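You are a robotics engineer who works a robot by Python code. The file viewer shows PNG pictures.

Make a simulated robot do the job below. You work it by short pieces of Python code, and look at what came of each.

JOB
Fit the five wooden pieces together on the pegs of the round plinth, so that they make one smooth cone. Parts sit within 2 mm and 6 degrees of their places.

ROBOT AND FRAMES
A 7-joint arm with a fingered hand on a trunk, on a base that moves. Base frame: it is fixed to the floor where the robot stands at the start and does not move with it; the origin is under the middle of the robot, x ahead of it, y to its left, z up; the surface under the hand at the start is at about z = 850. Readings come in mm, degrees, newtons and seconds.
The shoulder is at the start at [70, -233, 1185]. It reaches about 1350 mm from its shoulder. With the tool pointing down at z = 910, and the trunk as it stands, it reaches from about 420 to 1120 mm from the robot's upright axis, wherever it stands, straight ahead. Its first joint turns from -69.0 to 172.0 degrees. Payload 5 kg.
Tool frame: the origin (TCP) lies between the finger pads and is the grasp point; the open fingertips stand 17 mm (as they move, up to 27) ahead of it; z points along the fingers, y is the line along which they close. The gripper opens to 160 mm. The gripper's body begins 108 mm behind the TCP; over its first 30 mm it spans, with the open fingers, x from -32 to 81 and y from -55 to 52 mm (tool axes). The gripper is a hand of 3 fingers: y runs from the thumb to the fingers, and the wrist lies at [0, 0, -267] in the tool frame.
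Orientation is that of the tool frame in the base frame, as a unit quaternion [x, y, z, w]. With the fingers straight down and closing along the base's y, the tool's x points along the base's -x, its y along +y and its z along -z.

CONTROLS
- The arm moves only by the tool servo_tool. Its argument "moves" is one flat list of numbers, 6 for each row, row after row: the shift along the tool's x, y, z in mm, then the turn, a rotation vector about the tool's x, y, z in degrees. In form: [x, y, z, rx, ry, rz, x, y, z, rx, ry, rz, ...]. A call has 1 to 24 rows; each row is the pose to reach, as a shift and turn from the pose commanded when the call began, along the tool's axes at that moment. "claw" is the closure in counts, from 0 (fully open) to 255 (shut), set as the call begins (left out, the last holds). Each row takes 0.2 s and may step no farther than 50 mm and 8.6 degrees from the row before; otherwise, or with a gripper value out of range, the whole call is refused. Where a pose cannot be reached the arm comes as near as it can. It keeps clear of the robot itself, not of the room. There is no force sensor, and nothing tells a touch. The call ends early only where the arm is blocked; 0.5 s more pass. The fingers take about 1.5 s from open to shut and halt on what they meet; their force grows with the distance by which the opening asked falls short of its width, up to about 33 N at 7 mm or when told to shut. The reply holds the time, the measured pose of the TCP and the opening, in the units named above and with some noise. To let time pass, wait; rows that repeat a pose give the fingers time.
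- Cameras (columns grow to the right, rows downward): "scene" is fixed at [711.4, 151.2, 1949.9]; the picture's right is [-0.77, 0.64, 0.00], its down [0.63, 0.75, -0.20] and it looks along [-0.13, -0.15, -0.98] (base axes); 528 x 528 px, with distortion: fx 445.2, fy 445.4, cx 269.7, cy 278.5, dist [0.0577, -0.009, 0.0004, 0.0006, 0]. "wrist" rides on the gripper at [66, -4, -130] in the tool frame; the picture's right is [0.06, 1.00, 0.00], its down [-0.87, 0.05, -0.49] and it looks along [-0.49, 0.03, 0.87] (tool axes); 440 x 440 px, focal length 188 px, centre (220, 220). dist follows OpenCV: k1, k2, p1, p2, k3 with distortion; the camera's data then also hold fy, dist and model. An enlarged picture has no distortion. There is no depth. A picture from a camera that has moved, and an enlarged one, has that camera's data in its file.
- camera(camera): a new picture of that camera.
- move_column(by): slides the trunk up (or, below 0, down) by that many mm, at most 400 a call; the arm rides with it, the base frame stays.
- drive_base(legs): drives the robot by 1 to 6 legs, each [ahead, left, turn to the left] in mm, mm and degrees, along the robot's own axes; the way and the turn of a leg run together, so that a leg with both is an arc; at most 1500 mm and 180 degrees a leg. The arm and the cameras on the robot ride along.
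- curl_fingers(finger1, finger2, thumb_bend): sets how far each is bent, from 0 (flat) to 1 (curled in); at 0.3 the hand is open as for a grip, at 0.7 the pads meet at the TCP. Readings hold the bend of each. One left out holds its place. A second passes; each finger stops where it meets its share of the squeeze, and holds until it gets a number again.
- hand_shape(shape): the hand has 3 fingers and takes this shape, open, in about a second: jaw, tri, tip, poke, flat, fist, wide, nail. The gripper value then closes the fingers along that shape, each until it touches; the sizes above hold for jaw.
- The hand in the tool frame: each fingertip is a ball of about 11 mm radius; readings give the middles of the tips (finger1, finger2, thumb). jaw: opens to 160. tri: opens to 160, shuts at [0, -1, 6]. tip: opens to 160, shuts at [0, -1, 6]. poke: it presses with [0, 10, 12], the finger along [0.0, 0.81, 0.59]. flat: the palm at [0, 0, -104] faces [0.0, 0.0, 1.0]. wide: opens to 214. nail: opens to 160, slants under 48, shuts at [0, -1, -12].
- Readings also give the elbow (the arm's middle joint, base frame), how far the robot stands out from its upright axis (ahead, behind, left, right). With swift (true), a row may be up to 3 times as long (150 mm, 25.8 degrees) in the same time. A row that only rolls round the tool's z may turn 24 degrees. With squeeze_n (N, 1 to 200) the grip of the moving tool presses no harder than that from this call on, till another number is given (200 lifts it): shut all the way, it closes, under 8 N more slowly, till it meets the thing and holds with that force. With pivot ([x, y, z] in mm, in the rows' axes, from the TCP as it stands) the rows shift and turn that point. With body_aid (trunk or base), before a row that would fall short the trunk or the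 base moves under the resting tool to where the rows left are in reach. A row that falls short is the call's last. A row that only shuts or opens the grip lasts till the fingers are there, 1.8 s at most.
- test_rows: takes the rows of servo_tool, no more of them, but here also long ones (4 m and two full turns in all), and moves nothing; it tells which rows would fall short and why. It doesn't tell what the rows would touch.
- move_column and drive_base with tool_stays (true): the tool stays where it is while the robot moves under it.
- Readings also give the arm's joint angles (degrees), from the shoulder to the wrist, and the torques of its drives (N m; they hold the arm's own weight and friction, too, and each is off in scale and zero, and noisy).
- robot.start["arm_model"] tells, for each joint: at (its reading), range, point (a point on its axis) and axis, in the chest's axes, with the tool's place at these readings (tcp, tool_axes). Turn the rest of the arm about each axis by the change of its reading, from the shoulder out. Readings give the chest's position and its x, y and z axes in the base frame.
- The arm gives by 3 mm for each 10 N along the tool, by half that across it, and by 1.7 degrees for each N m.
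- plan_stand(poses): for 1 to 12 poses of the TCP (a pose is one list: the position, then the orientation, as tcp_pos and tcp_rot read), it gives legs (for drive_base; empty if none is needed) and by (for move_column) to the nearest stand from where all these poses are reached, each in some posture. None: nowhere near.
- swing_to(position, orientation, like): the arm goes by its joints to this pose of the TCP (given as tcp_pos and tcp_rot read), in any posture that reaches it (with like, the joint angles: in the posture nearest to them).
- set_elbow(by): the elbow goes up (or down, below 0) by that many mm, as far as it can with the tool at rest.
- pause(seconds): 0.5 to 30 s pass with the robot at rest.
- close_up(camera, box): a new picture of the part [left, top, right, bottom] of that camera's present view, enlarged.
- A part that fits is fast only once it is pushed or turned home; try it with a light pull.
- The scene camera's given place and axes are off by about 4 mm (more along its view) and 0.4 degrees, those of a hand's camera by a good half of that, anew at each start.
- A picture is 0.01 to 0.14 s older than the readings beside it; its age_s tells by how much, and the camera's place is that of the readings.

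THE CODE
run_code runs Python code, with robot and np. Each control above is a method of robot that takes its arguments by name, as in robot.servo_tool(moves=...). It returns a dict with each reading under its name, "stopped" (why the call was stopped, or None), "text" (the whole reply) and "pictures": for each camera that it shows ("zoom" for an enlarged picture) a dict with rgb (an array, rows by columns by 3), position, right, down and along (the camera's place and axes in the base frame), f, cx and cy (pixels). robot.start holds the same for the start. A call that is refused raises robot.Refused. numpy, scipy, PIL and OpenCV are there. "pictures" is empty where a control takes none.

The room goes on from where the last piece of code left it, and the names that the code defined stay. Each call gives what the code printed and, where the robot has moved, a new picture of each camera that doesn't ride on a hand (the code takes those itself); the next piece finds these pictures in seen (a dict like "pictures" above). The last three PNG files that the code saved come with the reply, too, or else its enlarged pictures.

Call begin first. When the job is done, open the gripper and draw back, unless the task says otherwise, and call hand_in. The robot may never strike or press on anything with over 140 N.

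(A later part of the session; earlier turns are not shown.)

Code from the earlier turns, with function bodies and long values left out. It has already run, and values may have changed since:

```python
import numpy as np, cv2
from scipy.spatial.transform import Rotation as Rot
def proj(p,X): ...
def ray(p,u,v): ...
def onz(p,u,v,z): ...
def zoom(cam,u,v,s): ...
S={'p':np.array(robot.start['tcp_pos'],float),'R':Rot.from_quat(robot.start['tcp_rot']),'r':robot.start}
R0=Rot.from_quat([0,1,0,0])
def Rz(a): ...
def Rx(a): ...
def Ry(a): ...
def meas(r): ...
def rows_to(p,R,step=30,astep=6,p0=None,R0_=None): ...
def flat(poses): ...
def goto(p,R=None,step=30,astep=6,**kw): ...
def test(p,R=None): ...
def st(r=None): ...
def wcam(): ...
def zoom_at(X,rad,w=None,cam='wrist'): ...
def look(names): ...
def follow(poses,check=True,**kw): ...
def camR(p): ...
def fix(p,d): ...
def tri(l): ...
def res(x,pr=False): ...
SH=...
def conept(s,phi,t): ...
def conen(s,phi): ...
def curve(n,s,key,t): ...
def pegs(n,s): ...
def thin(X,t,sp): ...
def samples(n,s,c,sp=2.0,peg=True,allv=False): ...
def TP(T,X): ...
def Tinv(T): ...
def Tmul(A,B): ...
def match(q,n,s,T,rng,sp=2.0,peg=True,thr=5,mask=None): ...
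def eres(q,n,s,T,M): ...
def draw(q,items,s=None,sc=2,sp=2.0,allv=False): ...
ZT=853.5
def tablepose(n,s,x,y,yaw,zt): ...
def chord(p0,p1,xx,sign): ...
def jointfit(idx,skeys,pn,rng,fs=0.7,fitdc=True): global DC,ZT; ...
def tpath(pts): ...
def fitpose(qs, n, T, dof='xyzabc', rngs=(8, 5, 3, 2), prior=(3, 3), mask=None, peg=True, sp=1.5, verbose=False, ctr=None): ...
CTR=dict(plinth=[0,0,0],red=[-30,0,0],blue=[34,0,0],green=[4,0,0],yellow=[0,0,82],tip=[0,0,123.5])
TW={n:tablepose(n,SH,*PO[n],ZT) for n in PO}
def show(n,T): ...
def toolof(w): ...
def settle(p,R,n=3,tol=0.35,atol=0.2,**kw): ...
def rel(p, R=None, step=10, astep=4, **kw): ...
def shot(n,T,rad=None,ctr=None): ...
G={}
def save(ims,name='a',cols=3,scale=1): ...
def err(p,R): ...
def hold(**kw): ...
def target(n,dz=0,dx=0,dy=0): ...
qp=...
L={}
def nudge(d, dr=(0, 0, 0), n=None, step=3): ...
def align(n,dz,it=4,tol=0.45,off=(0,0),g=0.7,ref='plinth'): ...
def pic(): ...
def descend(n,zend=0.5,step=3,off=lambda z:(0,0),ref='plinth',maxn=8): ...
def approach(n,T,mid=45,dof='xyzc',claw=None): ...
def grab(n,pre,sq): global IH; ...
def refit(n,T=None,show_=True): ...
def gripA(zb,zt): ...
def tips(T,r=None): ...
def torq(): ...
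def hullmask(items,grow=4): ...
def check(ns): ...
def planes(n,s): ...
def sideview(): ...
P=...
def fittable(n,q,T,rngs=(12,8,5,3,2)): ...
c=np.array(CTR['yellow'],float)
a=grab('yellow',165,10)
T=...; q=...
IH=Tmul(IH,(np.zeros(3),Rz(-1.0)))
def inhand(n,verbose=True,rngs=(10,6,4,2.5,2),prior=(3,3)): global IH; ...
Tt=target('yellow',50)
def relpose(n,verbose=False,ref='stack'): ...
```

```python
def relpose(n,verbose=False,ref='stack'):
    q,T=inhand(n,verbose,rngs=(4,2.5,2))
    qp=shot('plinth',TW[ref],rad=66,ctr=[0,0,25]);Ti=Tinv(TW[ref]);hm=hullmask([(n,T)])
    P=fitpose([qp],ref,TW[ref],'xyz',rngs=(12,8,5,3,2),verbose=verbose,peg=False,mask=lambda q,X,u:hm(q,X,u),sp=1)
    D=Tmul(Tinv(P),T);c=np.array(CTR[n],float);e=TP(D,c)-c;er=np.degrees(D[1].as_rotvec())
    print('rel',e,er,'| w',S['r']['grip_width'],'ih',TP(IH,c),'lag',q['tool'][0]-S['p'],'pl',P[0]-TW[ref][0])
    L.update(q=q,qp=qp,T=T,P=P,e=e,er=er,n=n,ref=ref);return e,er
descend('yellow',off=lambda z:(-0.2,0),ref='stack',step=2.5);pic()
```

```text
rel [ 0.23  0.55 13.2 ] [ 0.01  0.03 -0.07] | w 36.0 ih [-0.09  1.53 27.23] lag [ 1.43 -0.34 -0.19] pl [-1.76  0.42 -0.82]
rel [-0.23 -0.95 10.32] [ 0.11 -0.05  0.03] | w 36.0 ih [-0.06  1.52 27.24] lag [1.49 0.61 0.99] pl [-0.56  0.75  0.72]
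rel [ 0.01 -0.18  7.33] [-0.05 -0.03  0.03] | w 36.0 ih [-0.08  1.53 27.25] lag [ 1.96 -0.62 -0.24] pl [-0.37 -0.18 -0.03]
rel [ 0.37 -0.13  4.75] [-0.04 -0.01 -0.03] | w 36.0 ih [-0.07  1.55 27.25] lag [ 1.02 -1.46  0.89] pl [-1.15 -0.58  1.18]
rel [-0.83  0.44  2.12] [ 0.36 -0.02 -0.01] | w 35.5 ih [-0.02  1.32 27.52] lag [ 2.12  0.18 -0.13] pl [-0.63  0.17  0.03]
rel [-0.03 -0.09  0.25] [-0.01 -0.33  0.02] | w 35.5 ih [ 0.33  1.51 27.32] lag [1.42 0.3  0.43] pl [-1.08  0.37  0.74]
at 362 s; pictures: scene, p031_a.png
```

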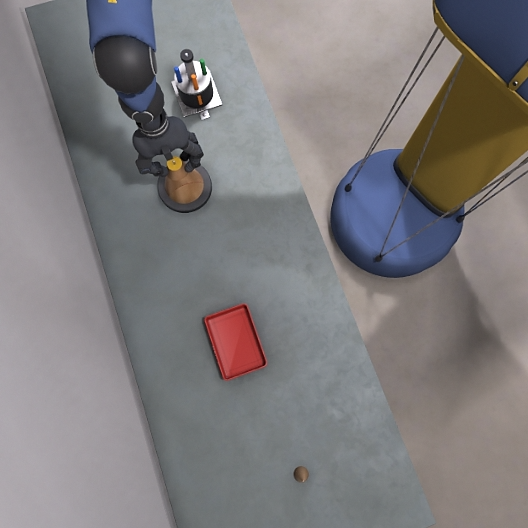

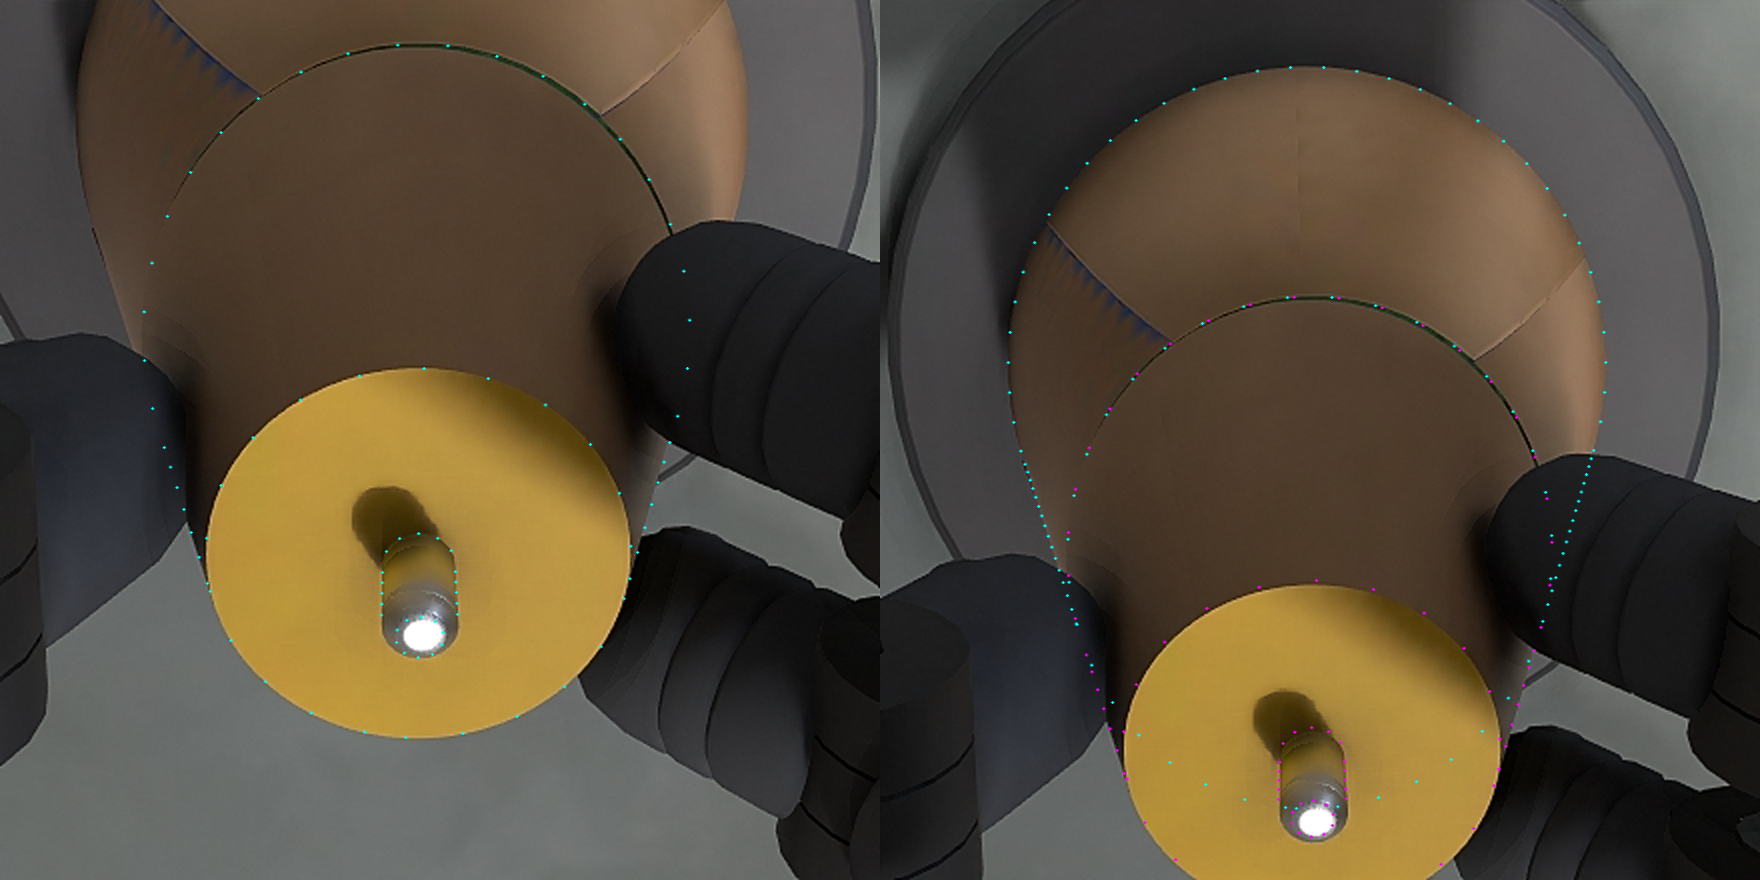

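```python
nudge([0.2,-0.2,-1.2]);relpose('yellow')
r=hold(claw=170);r=hold(claw=130);print(r['grip_width'])
goto(S['p']+[0,0,70],step=8);robot.pause(seconds=0.5)
def ycheck(q):
    P0=TW['stack'];Ti=Tinv(P0)
    P=fitpose([q],'stack2',P0,'xyz',rngs=(12,8,5,3,2),verbose=True,mask=lambda q,X,u:TP(Ti,X)[:,2]<70,sp=1)
    Pi=Tinv(P);T=fitpose([q],'yellow',P,'xyz',rngs=(6,4,2),verbose=True,mask=lambda q,X,u:TP(Pi,X)[:,2]>92,sp=1)
    print('  yellow off',Tmul(Pi,T)[0]);return cv2.resize(q['rgb'],None,fx=2,fy=2,interpolation=cv2.INTER_CUBIC)
a=ycheck(shot('plinth',TW['plinth'],rad=75,ctr=[0,0,55]))
goto([680,-250,1060],Rz(150)*R0,claw=0);goto([700,-250,1060],Rz(215)*R0);goto([700,-250,990],step=15);robot.pause(seconds=0.5)
b=ycheck(shot('plinth',TW['plinth'],rad=85,ctr=[0,0,60]))
save([a,b])
```

```text
rel [ 0.55  0.21 -0.04] [0.09 0.14 0.06] | w 35.5 ih [-0.12  1.34 27.43] lag [ 1.42 -0.14  0.83] pl [-1.18  0.82  0.11]
77.8
stack2 d [-1.48  0.4  -1.42  0.    0.    0.  ] med 0.16 n 333 inl 0.91 sig [0.03 0.04 0.15]
yellow d [ 0.16 -0.47  0.04  0.    0.    0.  ] med 0.12 n 184 inl 0.89 sig [0.03 0.1  0.25]
  yellow off [0.41 0.28 0.04]
stack2 d [ 0.29  0.43 -1.64  0.    0.    0.  ] med 0.19 n 293 inl 0.96 sig [0.12 0.08 0.19]
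yellow d [-0.52 -1.04  0.11  0.    0.    0.  ] med 0.12 n 187 inl 0.89 sig [0.34 0.25 0.24]
  yellow off [ 1.14 -0.21  0.11]
at 375 s; pictures: scene, p032_a.png
```

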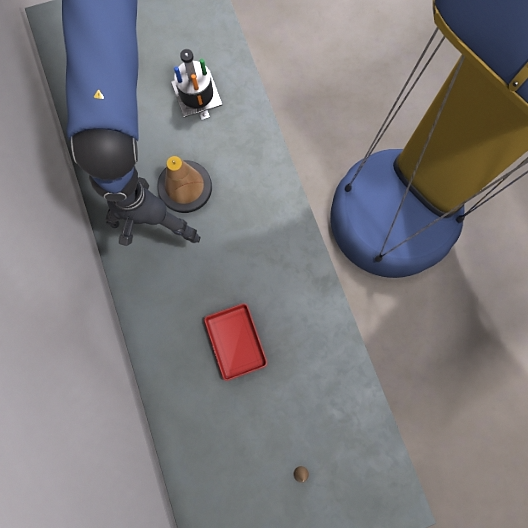

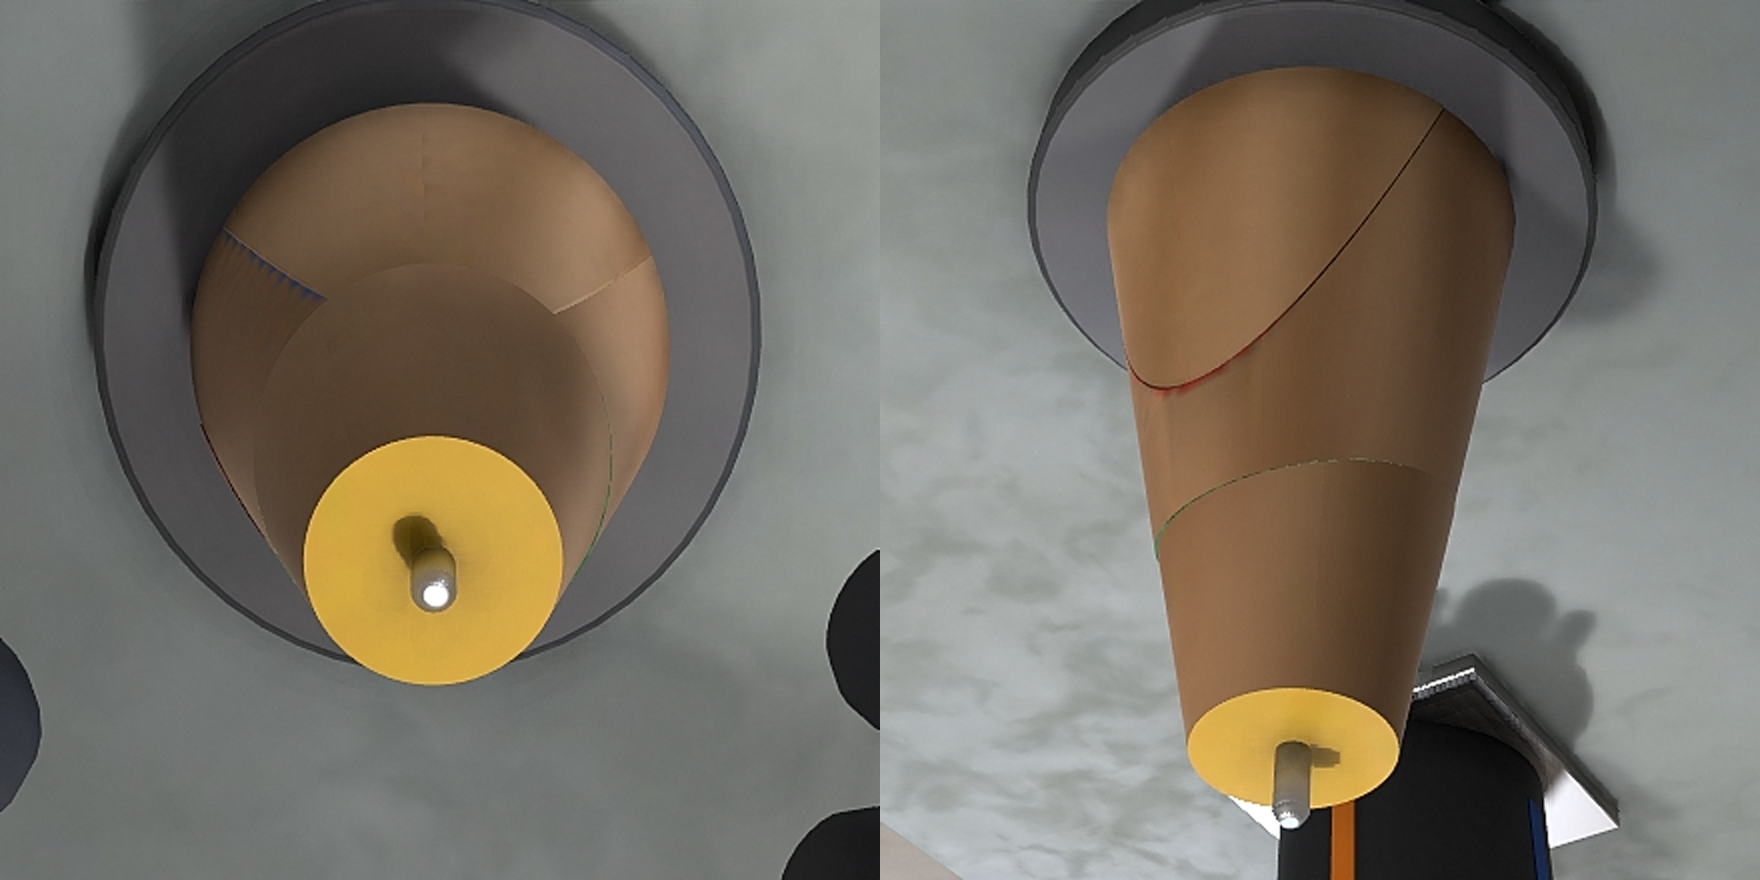

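```python
goto([700,-250,1070],step=15);goto([620,-100,1070],Rz(90)*R0)
sc=seen['scene']
print([onz(sc,*uv,853) for uv in [(233,0),(330,255),(433,528),(176,528),(120,330)]])
z=zoom('scene',301,474,88);print(onz(z,270,265,853.5),onz(z,281,305,915))
r=robot.drive_base(legs=[[150,300,0]]);print(r['text']);S['r']=r;S['p'],S['R']=meas(r)
for a in (0,45,90):
    print(a,tpath([([805,375,1000],Rz(a)*R0),([805,375,875],Rz(a)*R0),([805,375,1080],Rz(a)*R0),([575,-343,1080],Rz(a)*R0),([575,-343,1010],Rz(a)*R0)]))
```

```text
[array([ 127.49, -710.74,  853.  ]), array([413.82,  34.33, 853.  ]), array([656.36, 660.39, 853.  ]), array([1101.63,  287.75,  853.  ]), array([ 935.07, -154.31,  853.  ])]
[805.65 379.15 853.5 ] [806.14 379.14 915.  ]
t: 383.8
tcp_pos: [769.1, 200.4, 1068.6]
tcp_rot: [-0.706, 0.708, -0.001, 0.0]
grip_width: 159.2
shape: jaw
bend: [0.3, 0.3, 0.3]
fingertips: [[14.5, 91.0, 5.5], [-15.6, 90.3, 5.4], [-0.6, -91.7, 4.7]]
joint angles: [102.3, 26.7, -113.5, 100.2, -70.5, 7.3, -17.6]
joint torques: [58.05, 5.43, 12.77, -0.11, -0.2, -0.34, 0.01]
elbow: [576.8, -157.2, 1572.2]
trunk travel left (down, up): [-865.0, 75.0]
robot x, y, heading: [-2.9, 303.5, -0.3]
stands out: [878.0, 280.0, 280.0, 550.0]
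chest position: [7.1, 299.2, 1474.7]
chest axes: [[1.0, -0.0064, -0.0054], [0.0064, 1.0, 0.0025], [0.0054, -0.0025, 1.0]]
0 every row is in reach
45 every row is in reach
90 every row is in reach
at 384 s; pictures: scene, 1149_zoom.png
```

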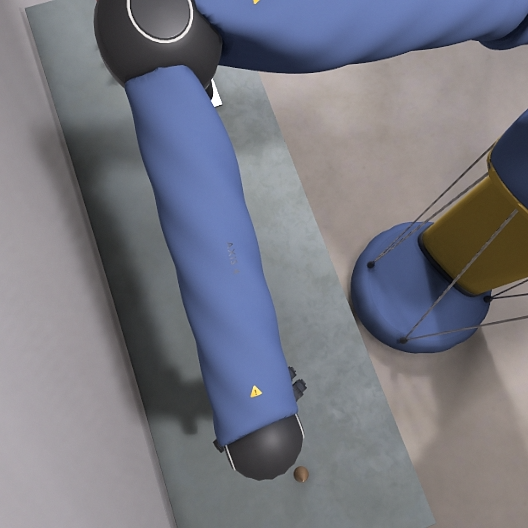

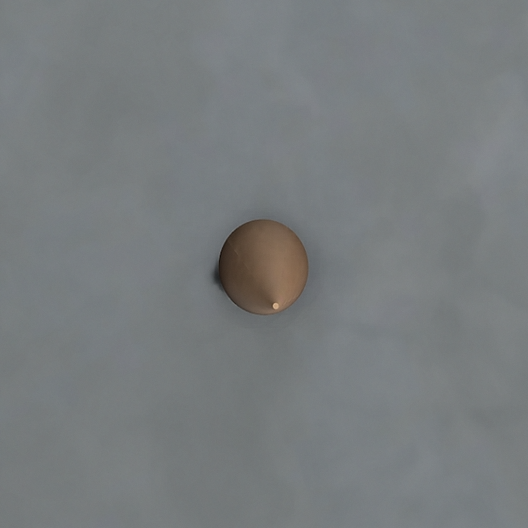

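```python
goto([800,375,1040],Rz(20)*R0,claw=150);goto([803,377,965],step=12);robot.pause(seconds=1);st()
T=(np.array([805,379,ZT-SH['y0']]),Rz(20))
q=shot('tip',T,rad=42)
hsv=cv2.cvtColor(q['rgb'],cv2.COLOR_RGB2HSV);m=(hsv[...,1]>60)&(hsv[...,0]<25)&(hsv[...,2]>35)
vv,uu=np.nonzero(m);p0=onz(q,uu.mean(),vv.mean(),ZT+4);print(p0)
T=(np.array([p0[0],p0[1],ZT-SH['y0']]),Rz(20))
T=fitpose([q],'tip',T,'xy',rngs=(20,12,8,5,3),verbose=True,prior=(10,10));T=fitpose([q],'tip',T,'xyz',verbose=True);show('tip',T)
save([draw(q,[('tip',T)],sp=3),cv2.resize(wcam()['rgb'],None,fx=2,fy=2)],'a')
```

```text
pos [805.1 377.6 965.5] err [2.1 0.6 0.5] rerr [-0.09 -0.13 -0.08] w 65.8 q [93.0, 7.8, -114.1, 81.7, -66.9, 5.8, 54.3]
[800.08 383.72 857.51]
tip d [0.6  0.32 0.   0.   0.   0.  ] med 0.23 n 133 inl 0.95 sig [0.03 0.03]
tip d [ 0.21  0.1  -0.73  0.    0.    0.  ] med 0.1 n 133 inl 0.96 sig [0.08 0.05 0.28]
tip at [800.89 384.14 852.77] yaw 20.00 lean [0. 0.]
at 390 s; pictures: scene, p033_a.png
```

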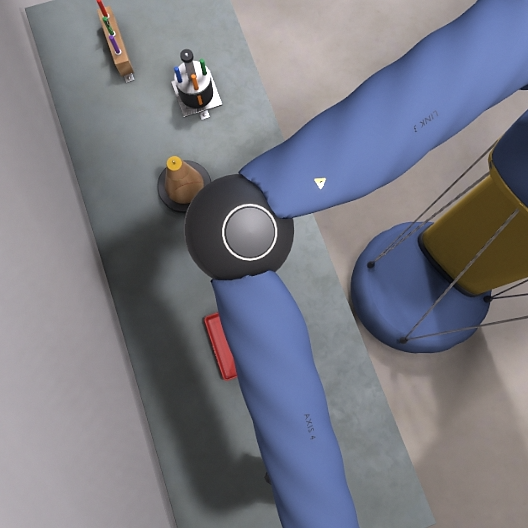

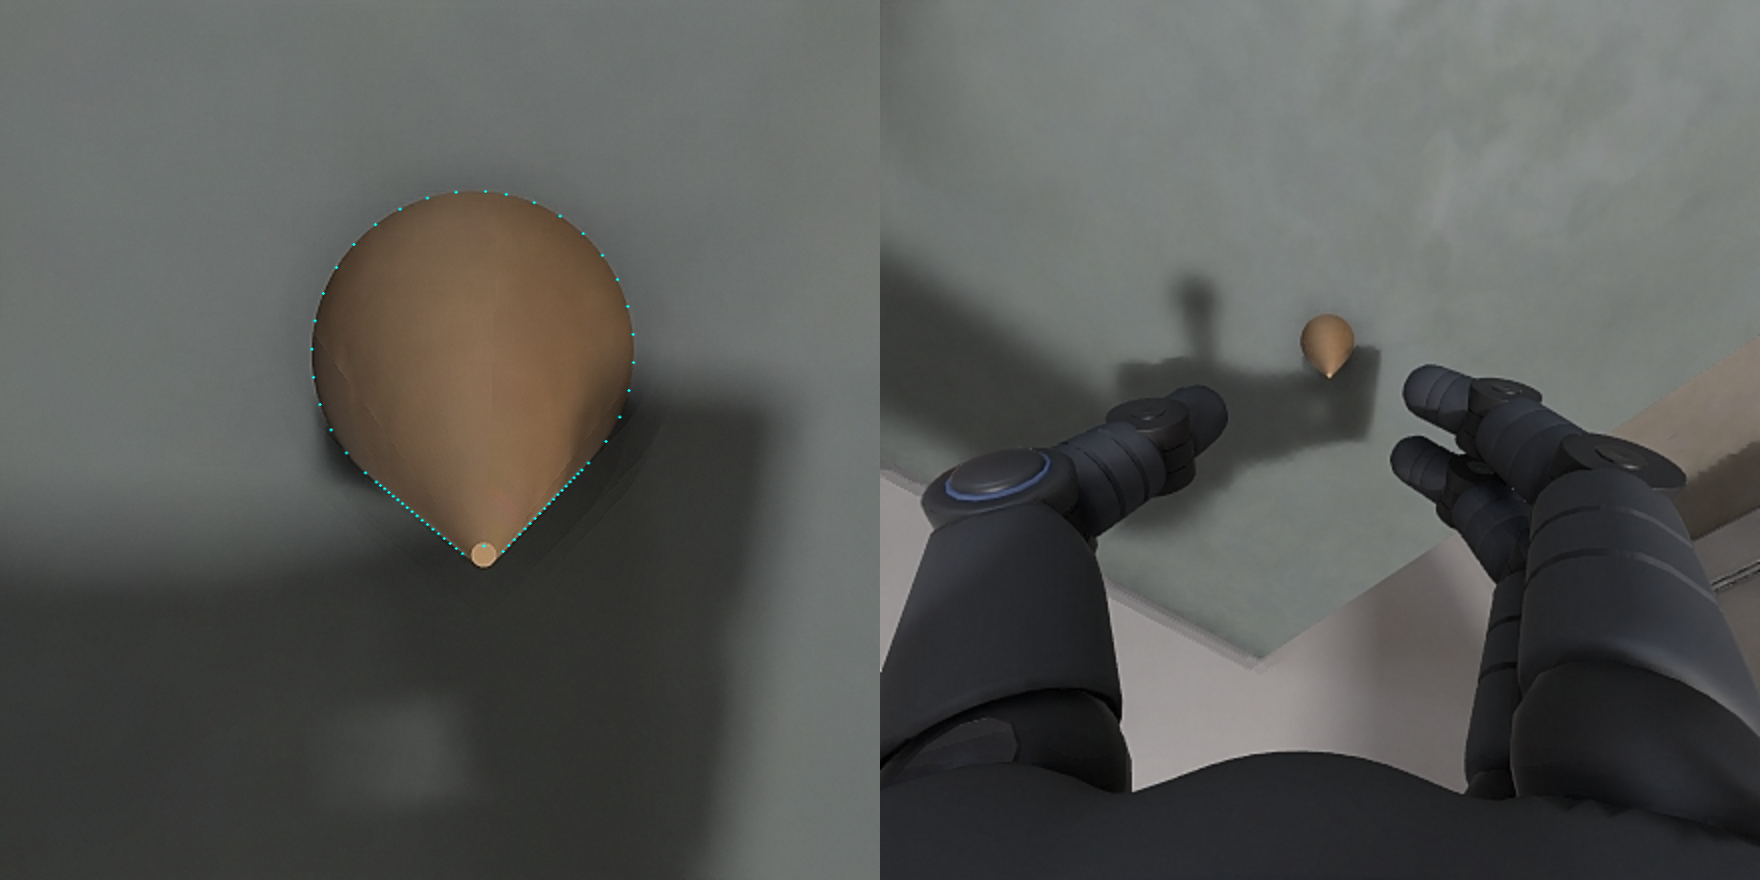

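```python
SH['top']=184.8
G['tip']=(np.array([0,-2.2,123.5+24.]),R0)
q,T=approach('tip',T,mid=40,dof='xyz',claw=178)
c=np.array(CTR['tip'],float);print(tips(T))
def grab(n,pre,sq):
    global IH
    q=shot(n,TW[n]);T=fitpose([q],n,TW[n],'xyz',rngs=(8,5,3,2),verbose=True)
    assert np.linalg.norm(T[0]-TW[n][0])<4
    r=hold(claw=pre,squeeze_n=sq);print(r['grip_width'],r['fingertips'])
    r=hold(claw=255,squeeze_n=sq);r=robot.pause(seconds=0.5);print(r['grip_width'],r['fingertips'])
    q=shot(n,T);T=fitpose([q],n,T,'xyzab',rngs=(16,12,8,5,3,2),verbose=True);show(n,T);IH=Tmul(Tinv(q['tool']),T)
    return draw(q,[(n,T)],sp=3)
a=grab('tip',208,8);print(tips(Tmul(toolof(wcam()),IH)).ravel(),TP(IH,c))
for i in range(3):
    r=goto(S['p']+[0,0,2],step=1);r=robot.pause(seconds=0.5);q,T=inhand('tip',False,rngs=(16,10,6,4,2.5,2));show('tip',T);print('   ',TP(IH,c),r['grip_width'],tips(T,r).ravel())
save([a,draw(q,[('tip',T)],sp=3)],'a')
```

```text
tip d [-0.59 -0.7  -0.45  0.    0.    0.  ] med 0.12 n 125 inl 0.98 sig [0.08 0.04 0.2 ]
40 (array([ 0.17, -0.04,  1.01]), array([ 0.02,  0.09, -0.1 ]))
tip d [-1.18  1.11  1.59  0.    0.    0.  ] med 0.13 n 121 inl 0.94 sig [0.07 0.04 0.15]
0 (array([-0.7 , -0.57, -1.35]), array([ 0.15,  0.02, -0.11]))
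(array([ 1.81, -0.5 , -1.88]), array([ 0.03,  0.1 , -0.07]))
(array([-0.9 , -0.61, -0.14]), array([0.07, 0.08, 0.49]))
[[-15.87  33.12 141.43]
 [ 13.94  32.88 141.6 ]
 [ -0.86 -38.55 143.09]]
tip d [ 0.48 -0.81 -0.99  0.    0.    0.  ] med 0.1 n 123 inl 0.93 sig [0.07 0.04 0.15]
28.4 [[15.9, 24.5, 5.6], [-15.1, 22.6, 6.1], [-0.3, -24.7, 4.0]]
12.7 [[15.0, 16.4, 6.1], [-14.9, 16.8, 7.1], [-0.2, -18.6, 4.8]]
tip d [-0.35  0.49 -0.07 -0.43  0.18  0.  ] med 0.08 n 90 inl 0.94 sig [0.1  0.07 0.32 0.1  0.22]
tip at [799.26 384.22 852.85] yaw 20.00 lean [0.18 0.43]
[-16.14  12.74 142.16  13.55  14.7  141.82  -0.86 -20.84 143.76] [-1.12  2.12 25.24]
tip at [799.65 384.33 854.01] yaw 19.87 lean [-0.34  1.63]
    [-1.06  1.61 25.39] 12.5 [-16.01  12.79 142.64  13.67  14.76 142.27  -0.73 -20.82 143.49]
tip at [800.08 385.65 856.33] yaw 19.87 lean [-0.31  1.48]
    [-1.07  1.63 25.45] 12.5 [-16.04  12.78 142.69  13.65  14.75 142.33  -0.76 -20.83 143.55]
tip at [800.9  383.25 859.05] yaw 19.94 lean [-0.34  1.55]
    [-1.06  1.62 25.43] 12.5 [-16.03  12.79 142.67  13.66  14.75 142.31  -0.74 -20.82 143.53]
at 405 s; pictures: scene, p034_a.png
```

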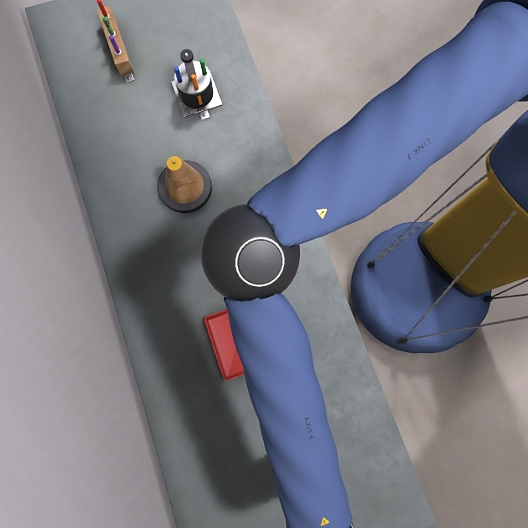

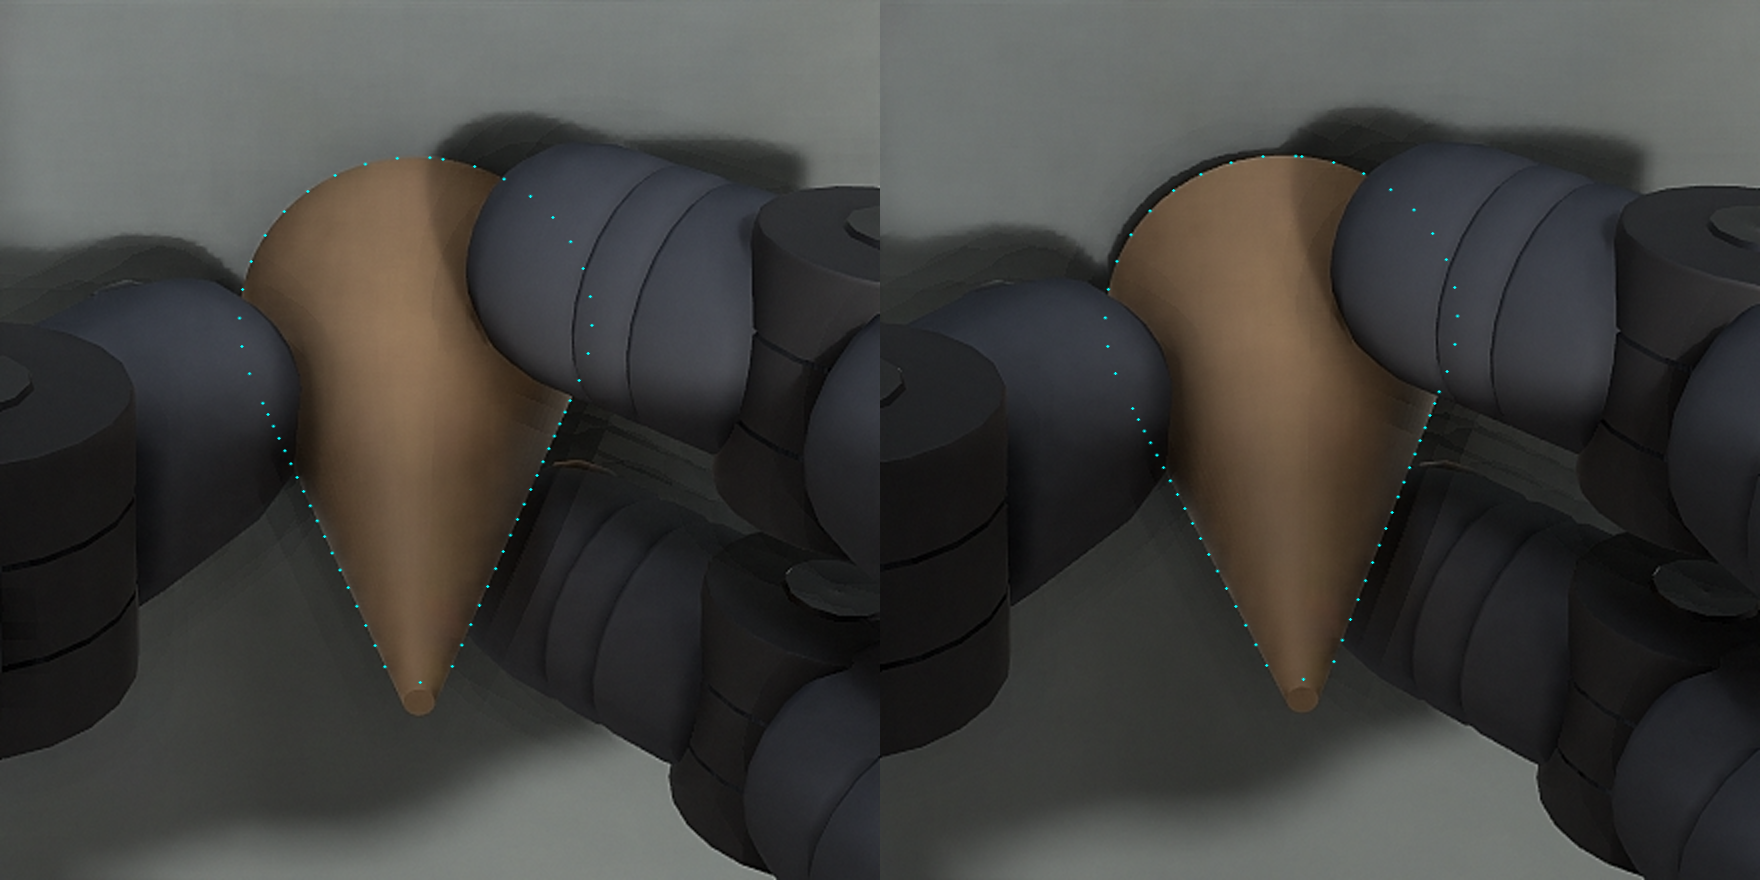

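```python
robot.pause(seconds=3);inhand('tip',False);print(TP(IH,c));assert abs(TP(IH,c)[2]-25.43)<0.4
goto(S['p']+[0,0,60],step=8);inhand('tip',False);print(TP(IH,c));assert abs(TP(IH,c)[2]-25.43)<0.6
IH=Tmul(IH,(np.zeros(3),Rz(-126.3)))
Tt=target('tip',65)
goto([740,250,1000],step=15);goto([600,-100,1085],Tt[1],step=18);inhand('tip',False);print(TP(IH,c));assert abs(TP(IH,c)[2]-25.43)<1
goto(Tt[0],Tt[1],step=15);robot.pause(seconds=1);st()
q,T=inhand('tip')
qp=shot('plinth',TW['stack'],rad=66,ctr=[0,0,45]);hm=hullmask([('tip',T)]);Ti=Tinv(TW['stack'])
P=fitpose([qp],'stack2',TW['stack'],'xyz',rngs=(20,12,8,5,3,2),verbose=True,mask=lambda q,X,u:hm(q,X,u)&(TP(Ti,X)[:,2]<70),sp=1)
Pi=Tinv(P);qy=shot('yellow',P,rad=30,ctr=[0,0,120])
Y=fitpose([qy],'yellow',P,'xyz',rngs=(10,6,4,2),verbose=True,mask=lambda q,X,u:hm(q,X,u)&(TP(Pi,X)[:,2]>92),sp=0.7);print(Tmul(Pi,Y)[0])
save([draw(qp,[('stack2',P)],sp=4),draw(qy,[('yellow',Y)],sp=3)])
```

```text
[-0.85  1.38 25.42]
[-1.1   1.38 26.47]
Traceback (most recent call last):
  File "code52", line 3, in <module>
    goto(S['p']+[0,0,60],step=8);inhand('tip',False);print(TP(IH,c));assert abs(TP(IH,c)[2]-25.43)<0.6
                                                                            ^^^^^^^^^^^^^^^^^^^^^^^^^^
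AssertionError
at 410 s; pictures: scene, 1227_zoom.png, 1232_zoom.png
```

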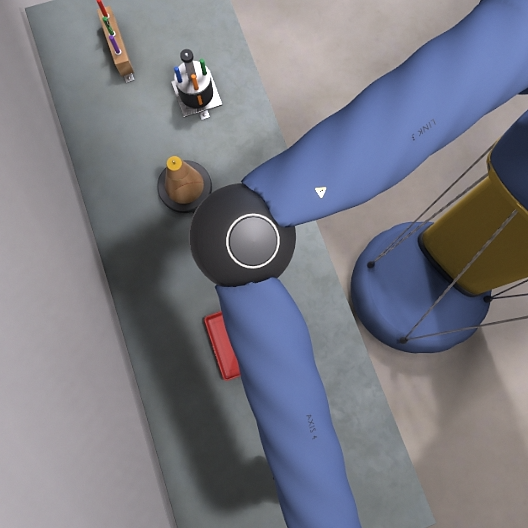

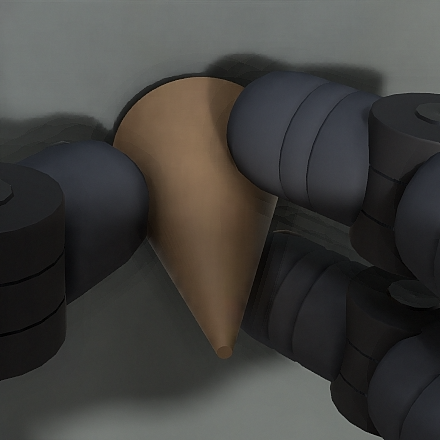

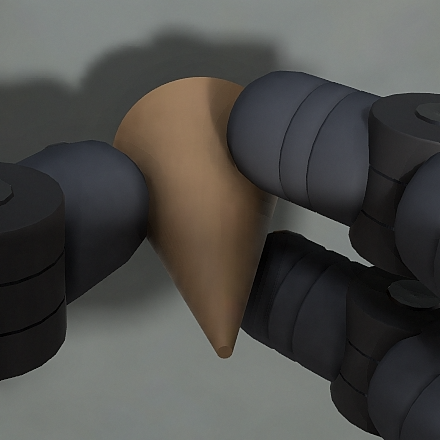

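```python
def inhand(n,verbose=True,rngs=(10,6,4,2.5,2),prior=(3,3)):
    global IH
    Tt=toolof(wcam());T0=Tmul(Tt,IH);q=shot(n,T0)
    T=fitpose([q],n,T0,rngs=rngs,verbose=verbose,prior=prior,sp=0.5,dof='xyzab')
    dz=np.degrees((T0[1].inv()*T[1]).as_rotvec()[2]);T=Tmul(T,(np.zeros(3),Rz(-dz)))
    IH=Tmul(Tinv(q['tool']),T);return q,T
ap=np.array([0,0,184.8])
for i in range(3):
    r=robot.pause(seconds=2);q,T=inhand('tip');print(TP(IH,c),TP(IH,ap),r['grip_width'])
z0=TP(IH,c)[2];assert z0<27
IH=Tmul(IH,(np.zeros(3),Rz(-126.3)))
Tt=target('tip',65)
goto([740,250,1000],step=15);inhand('tip',False);print(TP(IH,c),TP(IH,ap));assert abs(TP(IH,c)[2]-z0)<2
goto([600,-100,1085],Tt[1],step=18);inhand('tip',False);print(TP(IH,c),TP(IH,ap));assert abs(TP(IH,c)[2]-z0)<2
goto(Tt[0],Tt[1],step=15);robot.pause(seconds=1);st()
q,T=inhand('tip');print(TP(IH,c),TP(IH,ap))
qp=shot('plinth',TW['stack'],rad=66,ctr=[0,0,45]);hm=hullmask([('tip',T)]);Ti=Tinv(TW['stack'])
P=fitpose([qp],'stack2',TW['stack'],'xyz',rngs=(20,12,8,5,3,2),verbose=True,mask=lambda q,X,u:hm(q,X,u)&(TP(Ti,X)[:,2]<70),sp=1)
Pi=Tinv(P);qy=shot('yellow',P,rad=30,ctr=[0,0,120])
Y=fitpose([qy],'yellow',P,'xyz',rngs=(10,6,4,2),verbose=True,mask=lambda q,X,u:hm(q,X,u)&(TP(Pi,X)[:,2]>92),sp=0.7);print(Tmul(Pi,Y)[0])
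save([draw(qp,[('stack2',P)],sp=4),draw(qy,[('yellow',Y)],sp=3),draw(q,[('tip',T)],sp=1.5)],cols=2)
```

```text
tip d [ 0.29 -0.07 -0.46  1.32  0.1   0.  ] med 0.22 n 260 inl 0.76 sig [0.08 0.04 0.27 0.1  0.15]
[-1.35  1.21 26.94] [ -2.33   3.87 -34.3 ] 12.7
tip d [-0.33  0.01  0.62 -0.42 -0.1   0.  ] med 0.15 n 255 inl 0.79 sig [0.08 0.04 0.26 0.1  0.16]
[-1.04  1.34 26.32] [ -2.08   4.45 -34.9 ] 13.1
tip d [-0.04 -0.    0.12  0.04 -0.06  0.  ] med 0.15 n 260 inl 0.79 sig [0.07 0.04 0.25 0.09 0.15]
[-1.01  1.35 26.2 ] [ -1.97   4.44 -35.01] 13.1
[-1.2   1.41 26.33] [ -1.32   4.6  -34.89]
[-1.14  1.27 26.16] [ -1.39   5.28 -35.01]
pos [ 576.4 -346.  1084.1] err [ 1.82 -0.06  0.03] rerr [ 0.1  -0.06 -0.09] w 12.8 q [114.4, 82.3, -120.2, 107.2, -82.4, 3.7, 3.4]
tip d [ 0.11  0.03 -0.33 -0.16  0.08  0.  ] med 0.09 n 263 inl 0.92 sig [0.06 0.04 0.2  0.08 0.13]
[-1.25  1.25 26.48] [ -1.64   5.38 -34.68]
stack2 d [-1.15 -0.22 -0.39  0.    0.    0.  ] med 0.18 n 344 inl 0.89 sig [0.04 0.03 0.15]
yellow d [-0.05 -0.52 -0.38  0.    0.    0.  ] med 0.1 n 210 inl 0.9 sig [0.06 0.04 0.2 ]
[ 0.51  0.09 -0.38]
at 429 s; pictures: scene, p035_a.png
```

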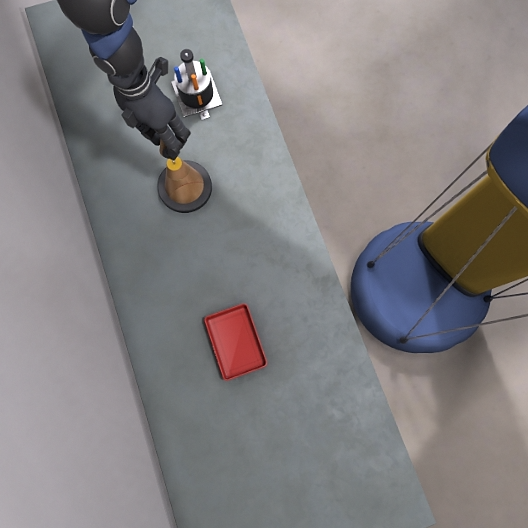

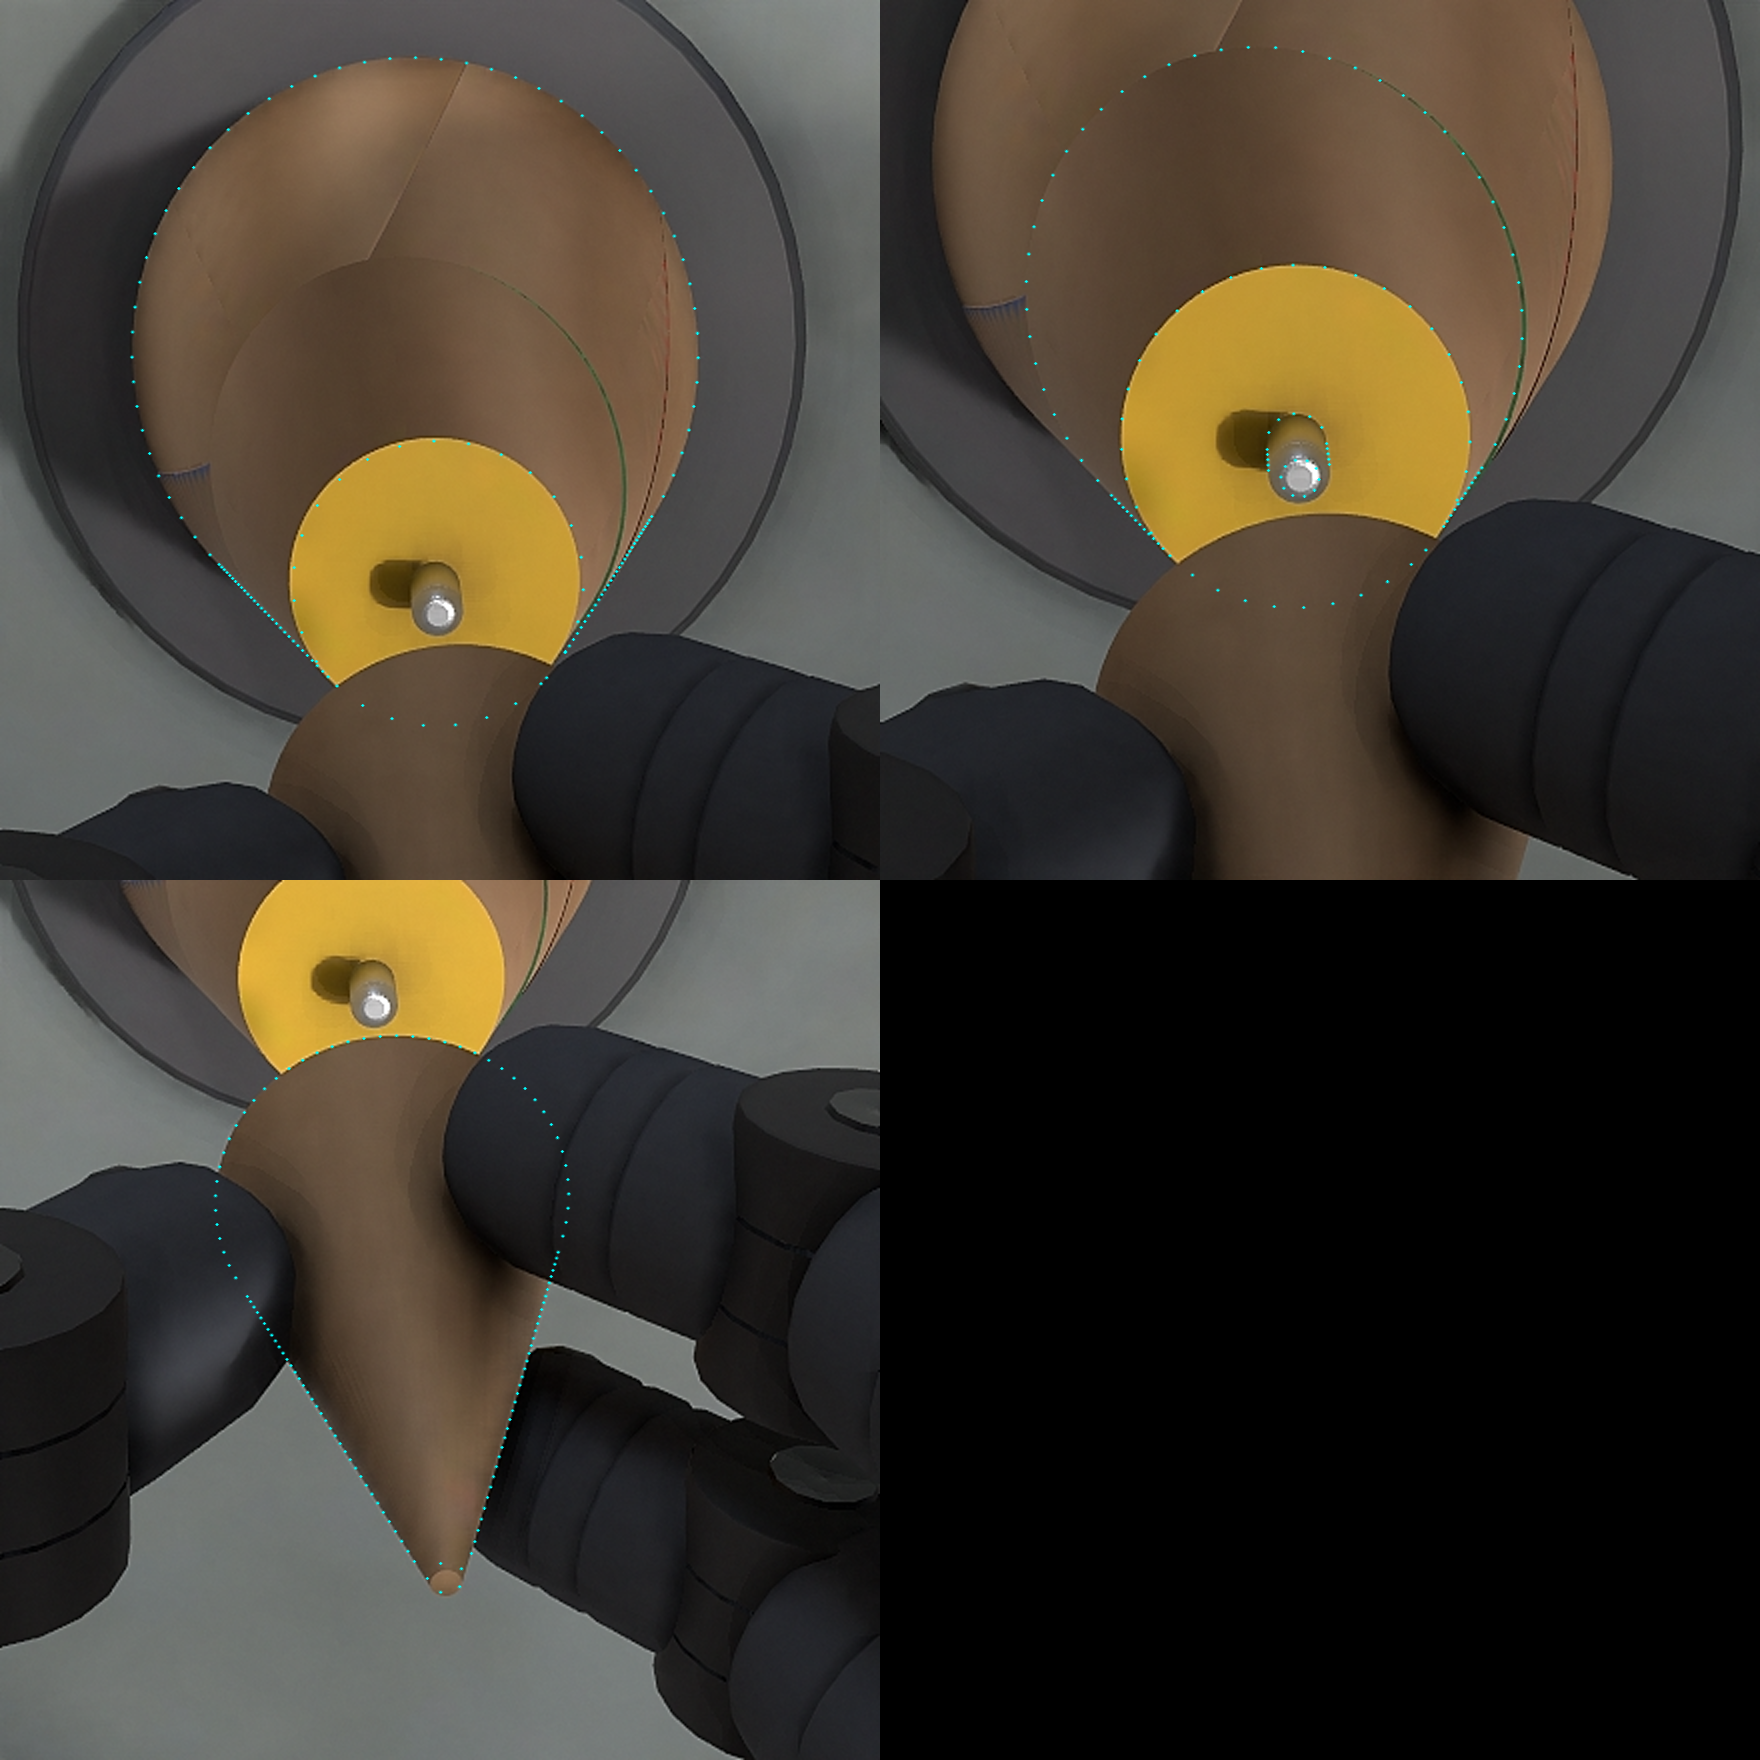

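```python
SH['top']=185.4
TW['ytop']=Y;YOFF=Tmul(Pi,Y)[0]
def relpose(n,verbose=False,ref='yellow'):
    q,T=inhand(n,verbose,rngs=(6,4,2.5,2));hm=hullmask([(n,T)],3)
    qp=shot('plinth',TW['stack'],rad=66,ctr=[0,0,45]);Ti=Tinv(TW['stack'])
    P=fitpose([qp],'stack2',TW['stack'],'xyz',rngs=(16,8,5,3,2),verbose=verbose,mask=lambda q,X,u:hm(q,X,u)&(TP(Ti,X)[:,2]<70),sp=1)
    Y0=Tmul(P,(YOFF,Rot.identity()));Yi=Tinv(Y0);qy=shot('yellow',P,rad=30,ctr=[0,0,120])
    Y=fitpose([qy],'yellow',Y0,'xy',rngs=(6,4,2),verbose=verbose,mask=lambda q,X,u:hm(q,X,u)&(TP(Yi,X)[:,2]>92),sp=0.7,peg=False,prior=(0.5,1))
    D=Tmul(Tinv(Y),T);c=np.array(CTR[n],float);e=TP(D,c)-c;er=np.degrees(D[1].as_rotvec());er[2]=0
    print('rel',e,er,'| w',S['r']['grip_width'],'ih',TP(IH,c),'lag',q['tool'][0]-S['p'],'y',Tmul(Tinv(P),Y)[0],'q5',S['r']['joint angles'][4])
    L.update(q=q,qp=qy,T=T,P=Y,e=e,er=er,n=n,ref='yellow');return e,er
align('tip',30,it=2,off=(-0.1,0),tol=1)
align('tip',15,it=5,off=(-0.1,0),tol=0.45);pic()
```

```text
rel [-1.55  1.58 65.6 ] [ 1.12 -0.4   0.  ] | w 12.8 ih [-1.25  1.25 26.48] lag [0.45 0.3  0.38] y [ 0.5   0.1  -0.38] q5 -82.4
rel [-0.99 -0.42 29.23] [ 0.45 -0.26  0.  ] | w 12.8 ih [-1.2   1.24 26.42] lag [-0.12  1.17  0.17] y [ 0.38  0.27 -0.38] q5 -78.7
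rel [-0.99 -0.43 29.25] [ 0.45 -0.26  0.  ] | w 12.8 ih [-1.2   1.24 26.41] lag [-0.12  1.17  0.17] y [ 0.37  0.27 -0.38] q5 -78.7
rel [ 1.65 -0.4  15.46] [-0.49 -2.28  0.  ] | w 11.6 ih [ 0.    0.25 27.11] lag [0.36 0.11 1.35] y [ 0.15  0.52 -0.38] q5 -77.3
rel [ 0.82  0.56 13.04] [0.01 0.73 0.  ] | w 10.1 ih [ 0.31  0.12 27.54] lag [ 0.54 -0.06 -0.54] y [ 0.35 -0.11 -0.38] q5 -76.0
rel [ 0.52  0.05 13.04] [-1.1  -3.48  0.  ] | w 8.7 ih [ 1.15 -0.59 29.03] lag [-0.09  0.13  0.93] y [-0.03 -0.25 -0.38] q5 -76.5
rel [-0.08 -0.82  9.4 ] [-2.56 -2.16  0.  ] | w 8.6 ih [ 1.57  0.24 34.  ] lag [-0.71 -0.28 -0.62] y [-0.08 -0.16 -0.38] q5 -75.2
rel [-1.4  -0.92 13.73] [-1.35 -0.11  0.  ] | w 8.6 ih [ 1.15  0.79 35.34] lag [-0.4   1.2  -0.04] y [-0.05 -0.2  -0.38] q5 -74.4
at 440 s; pictures: scene, p036_a.png
```

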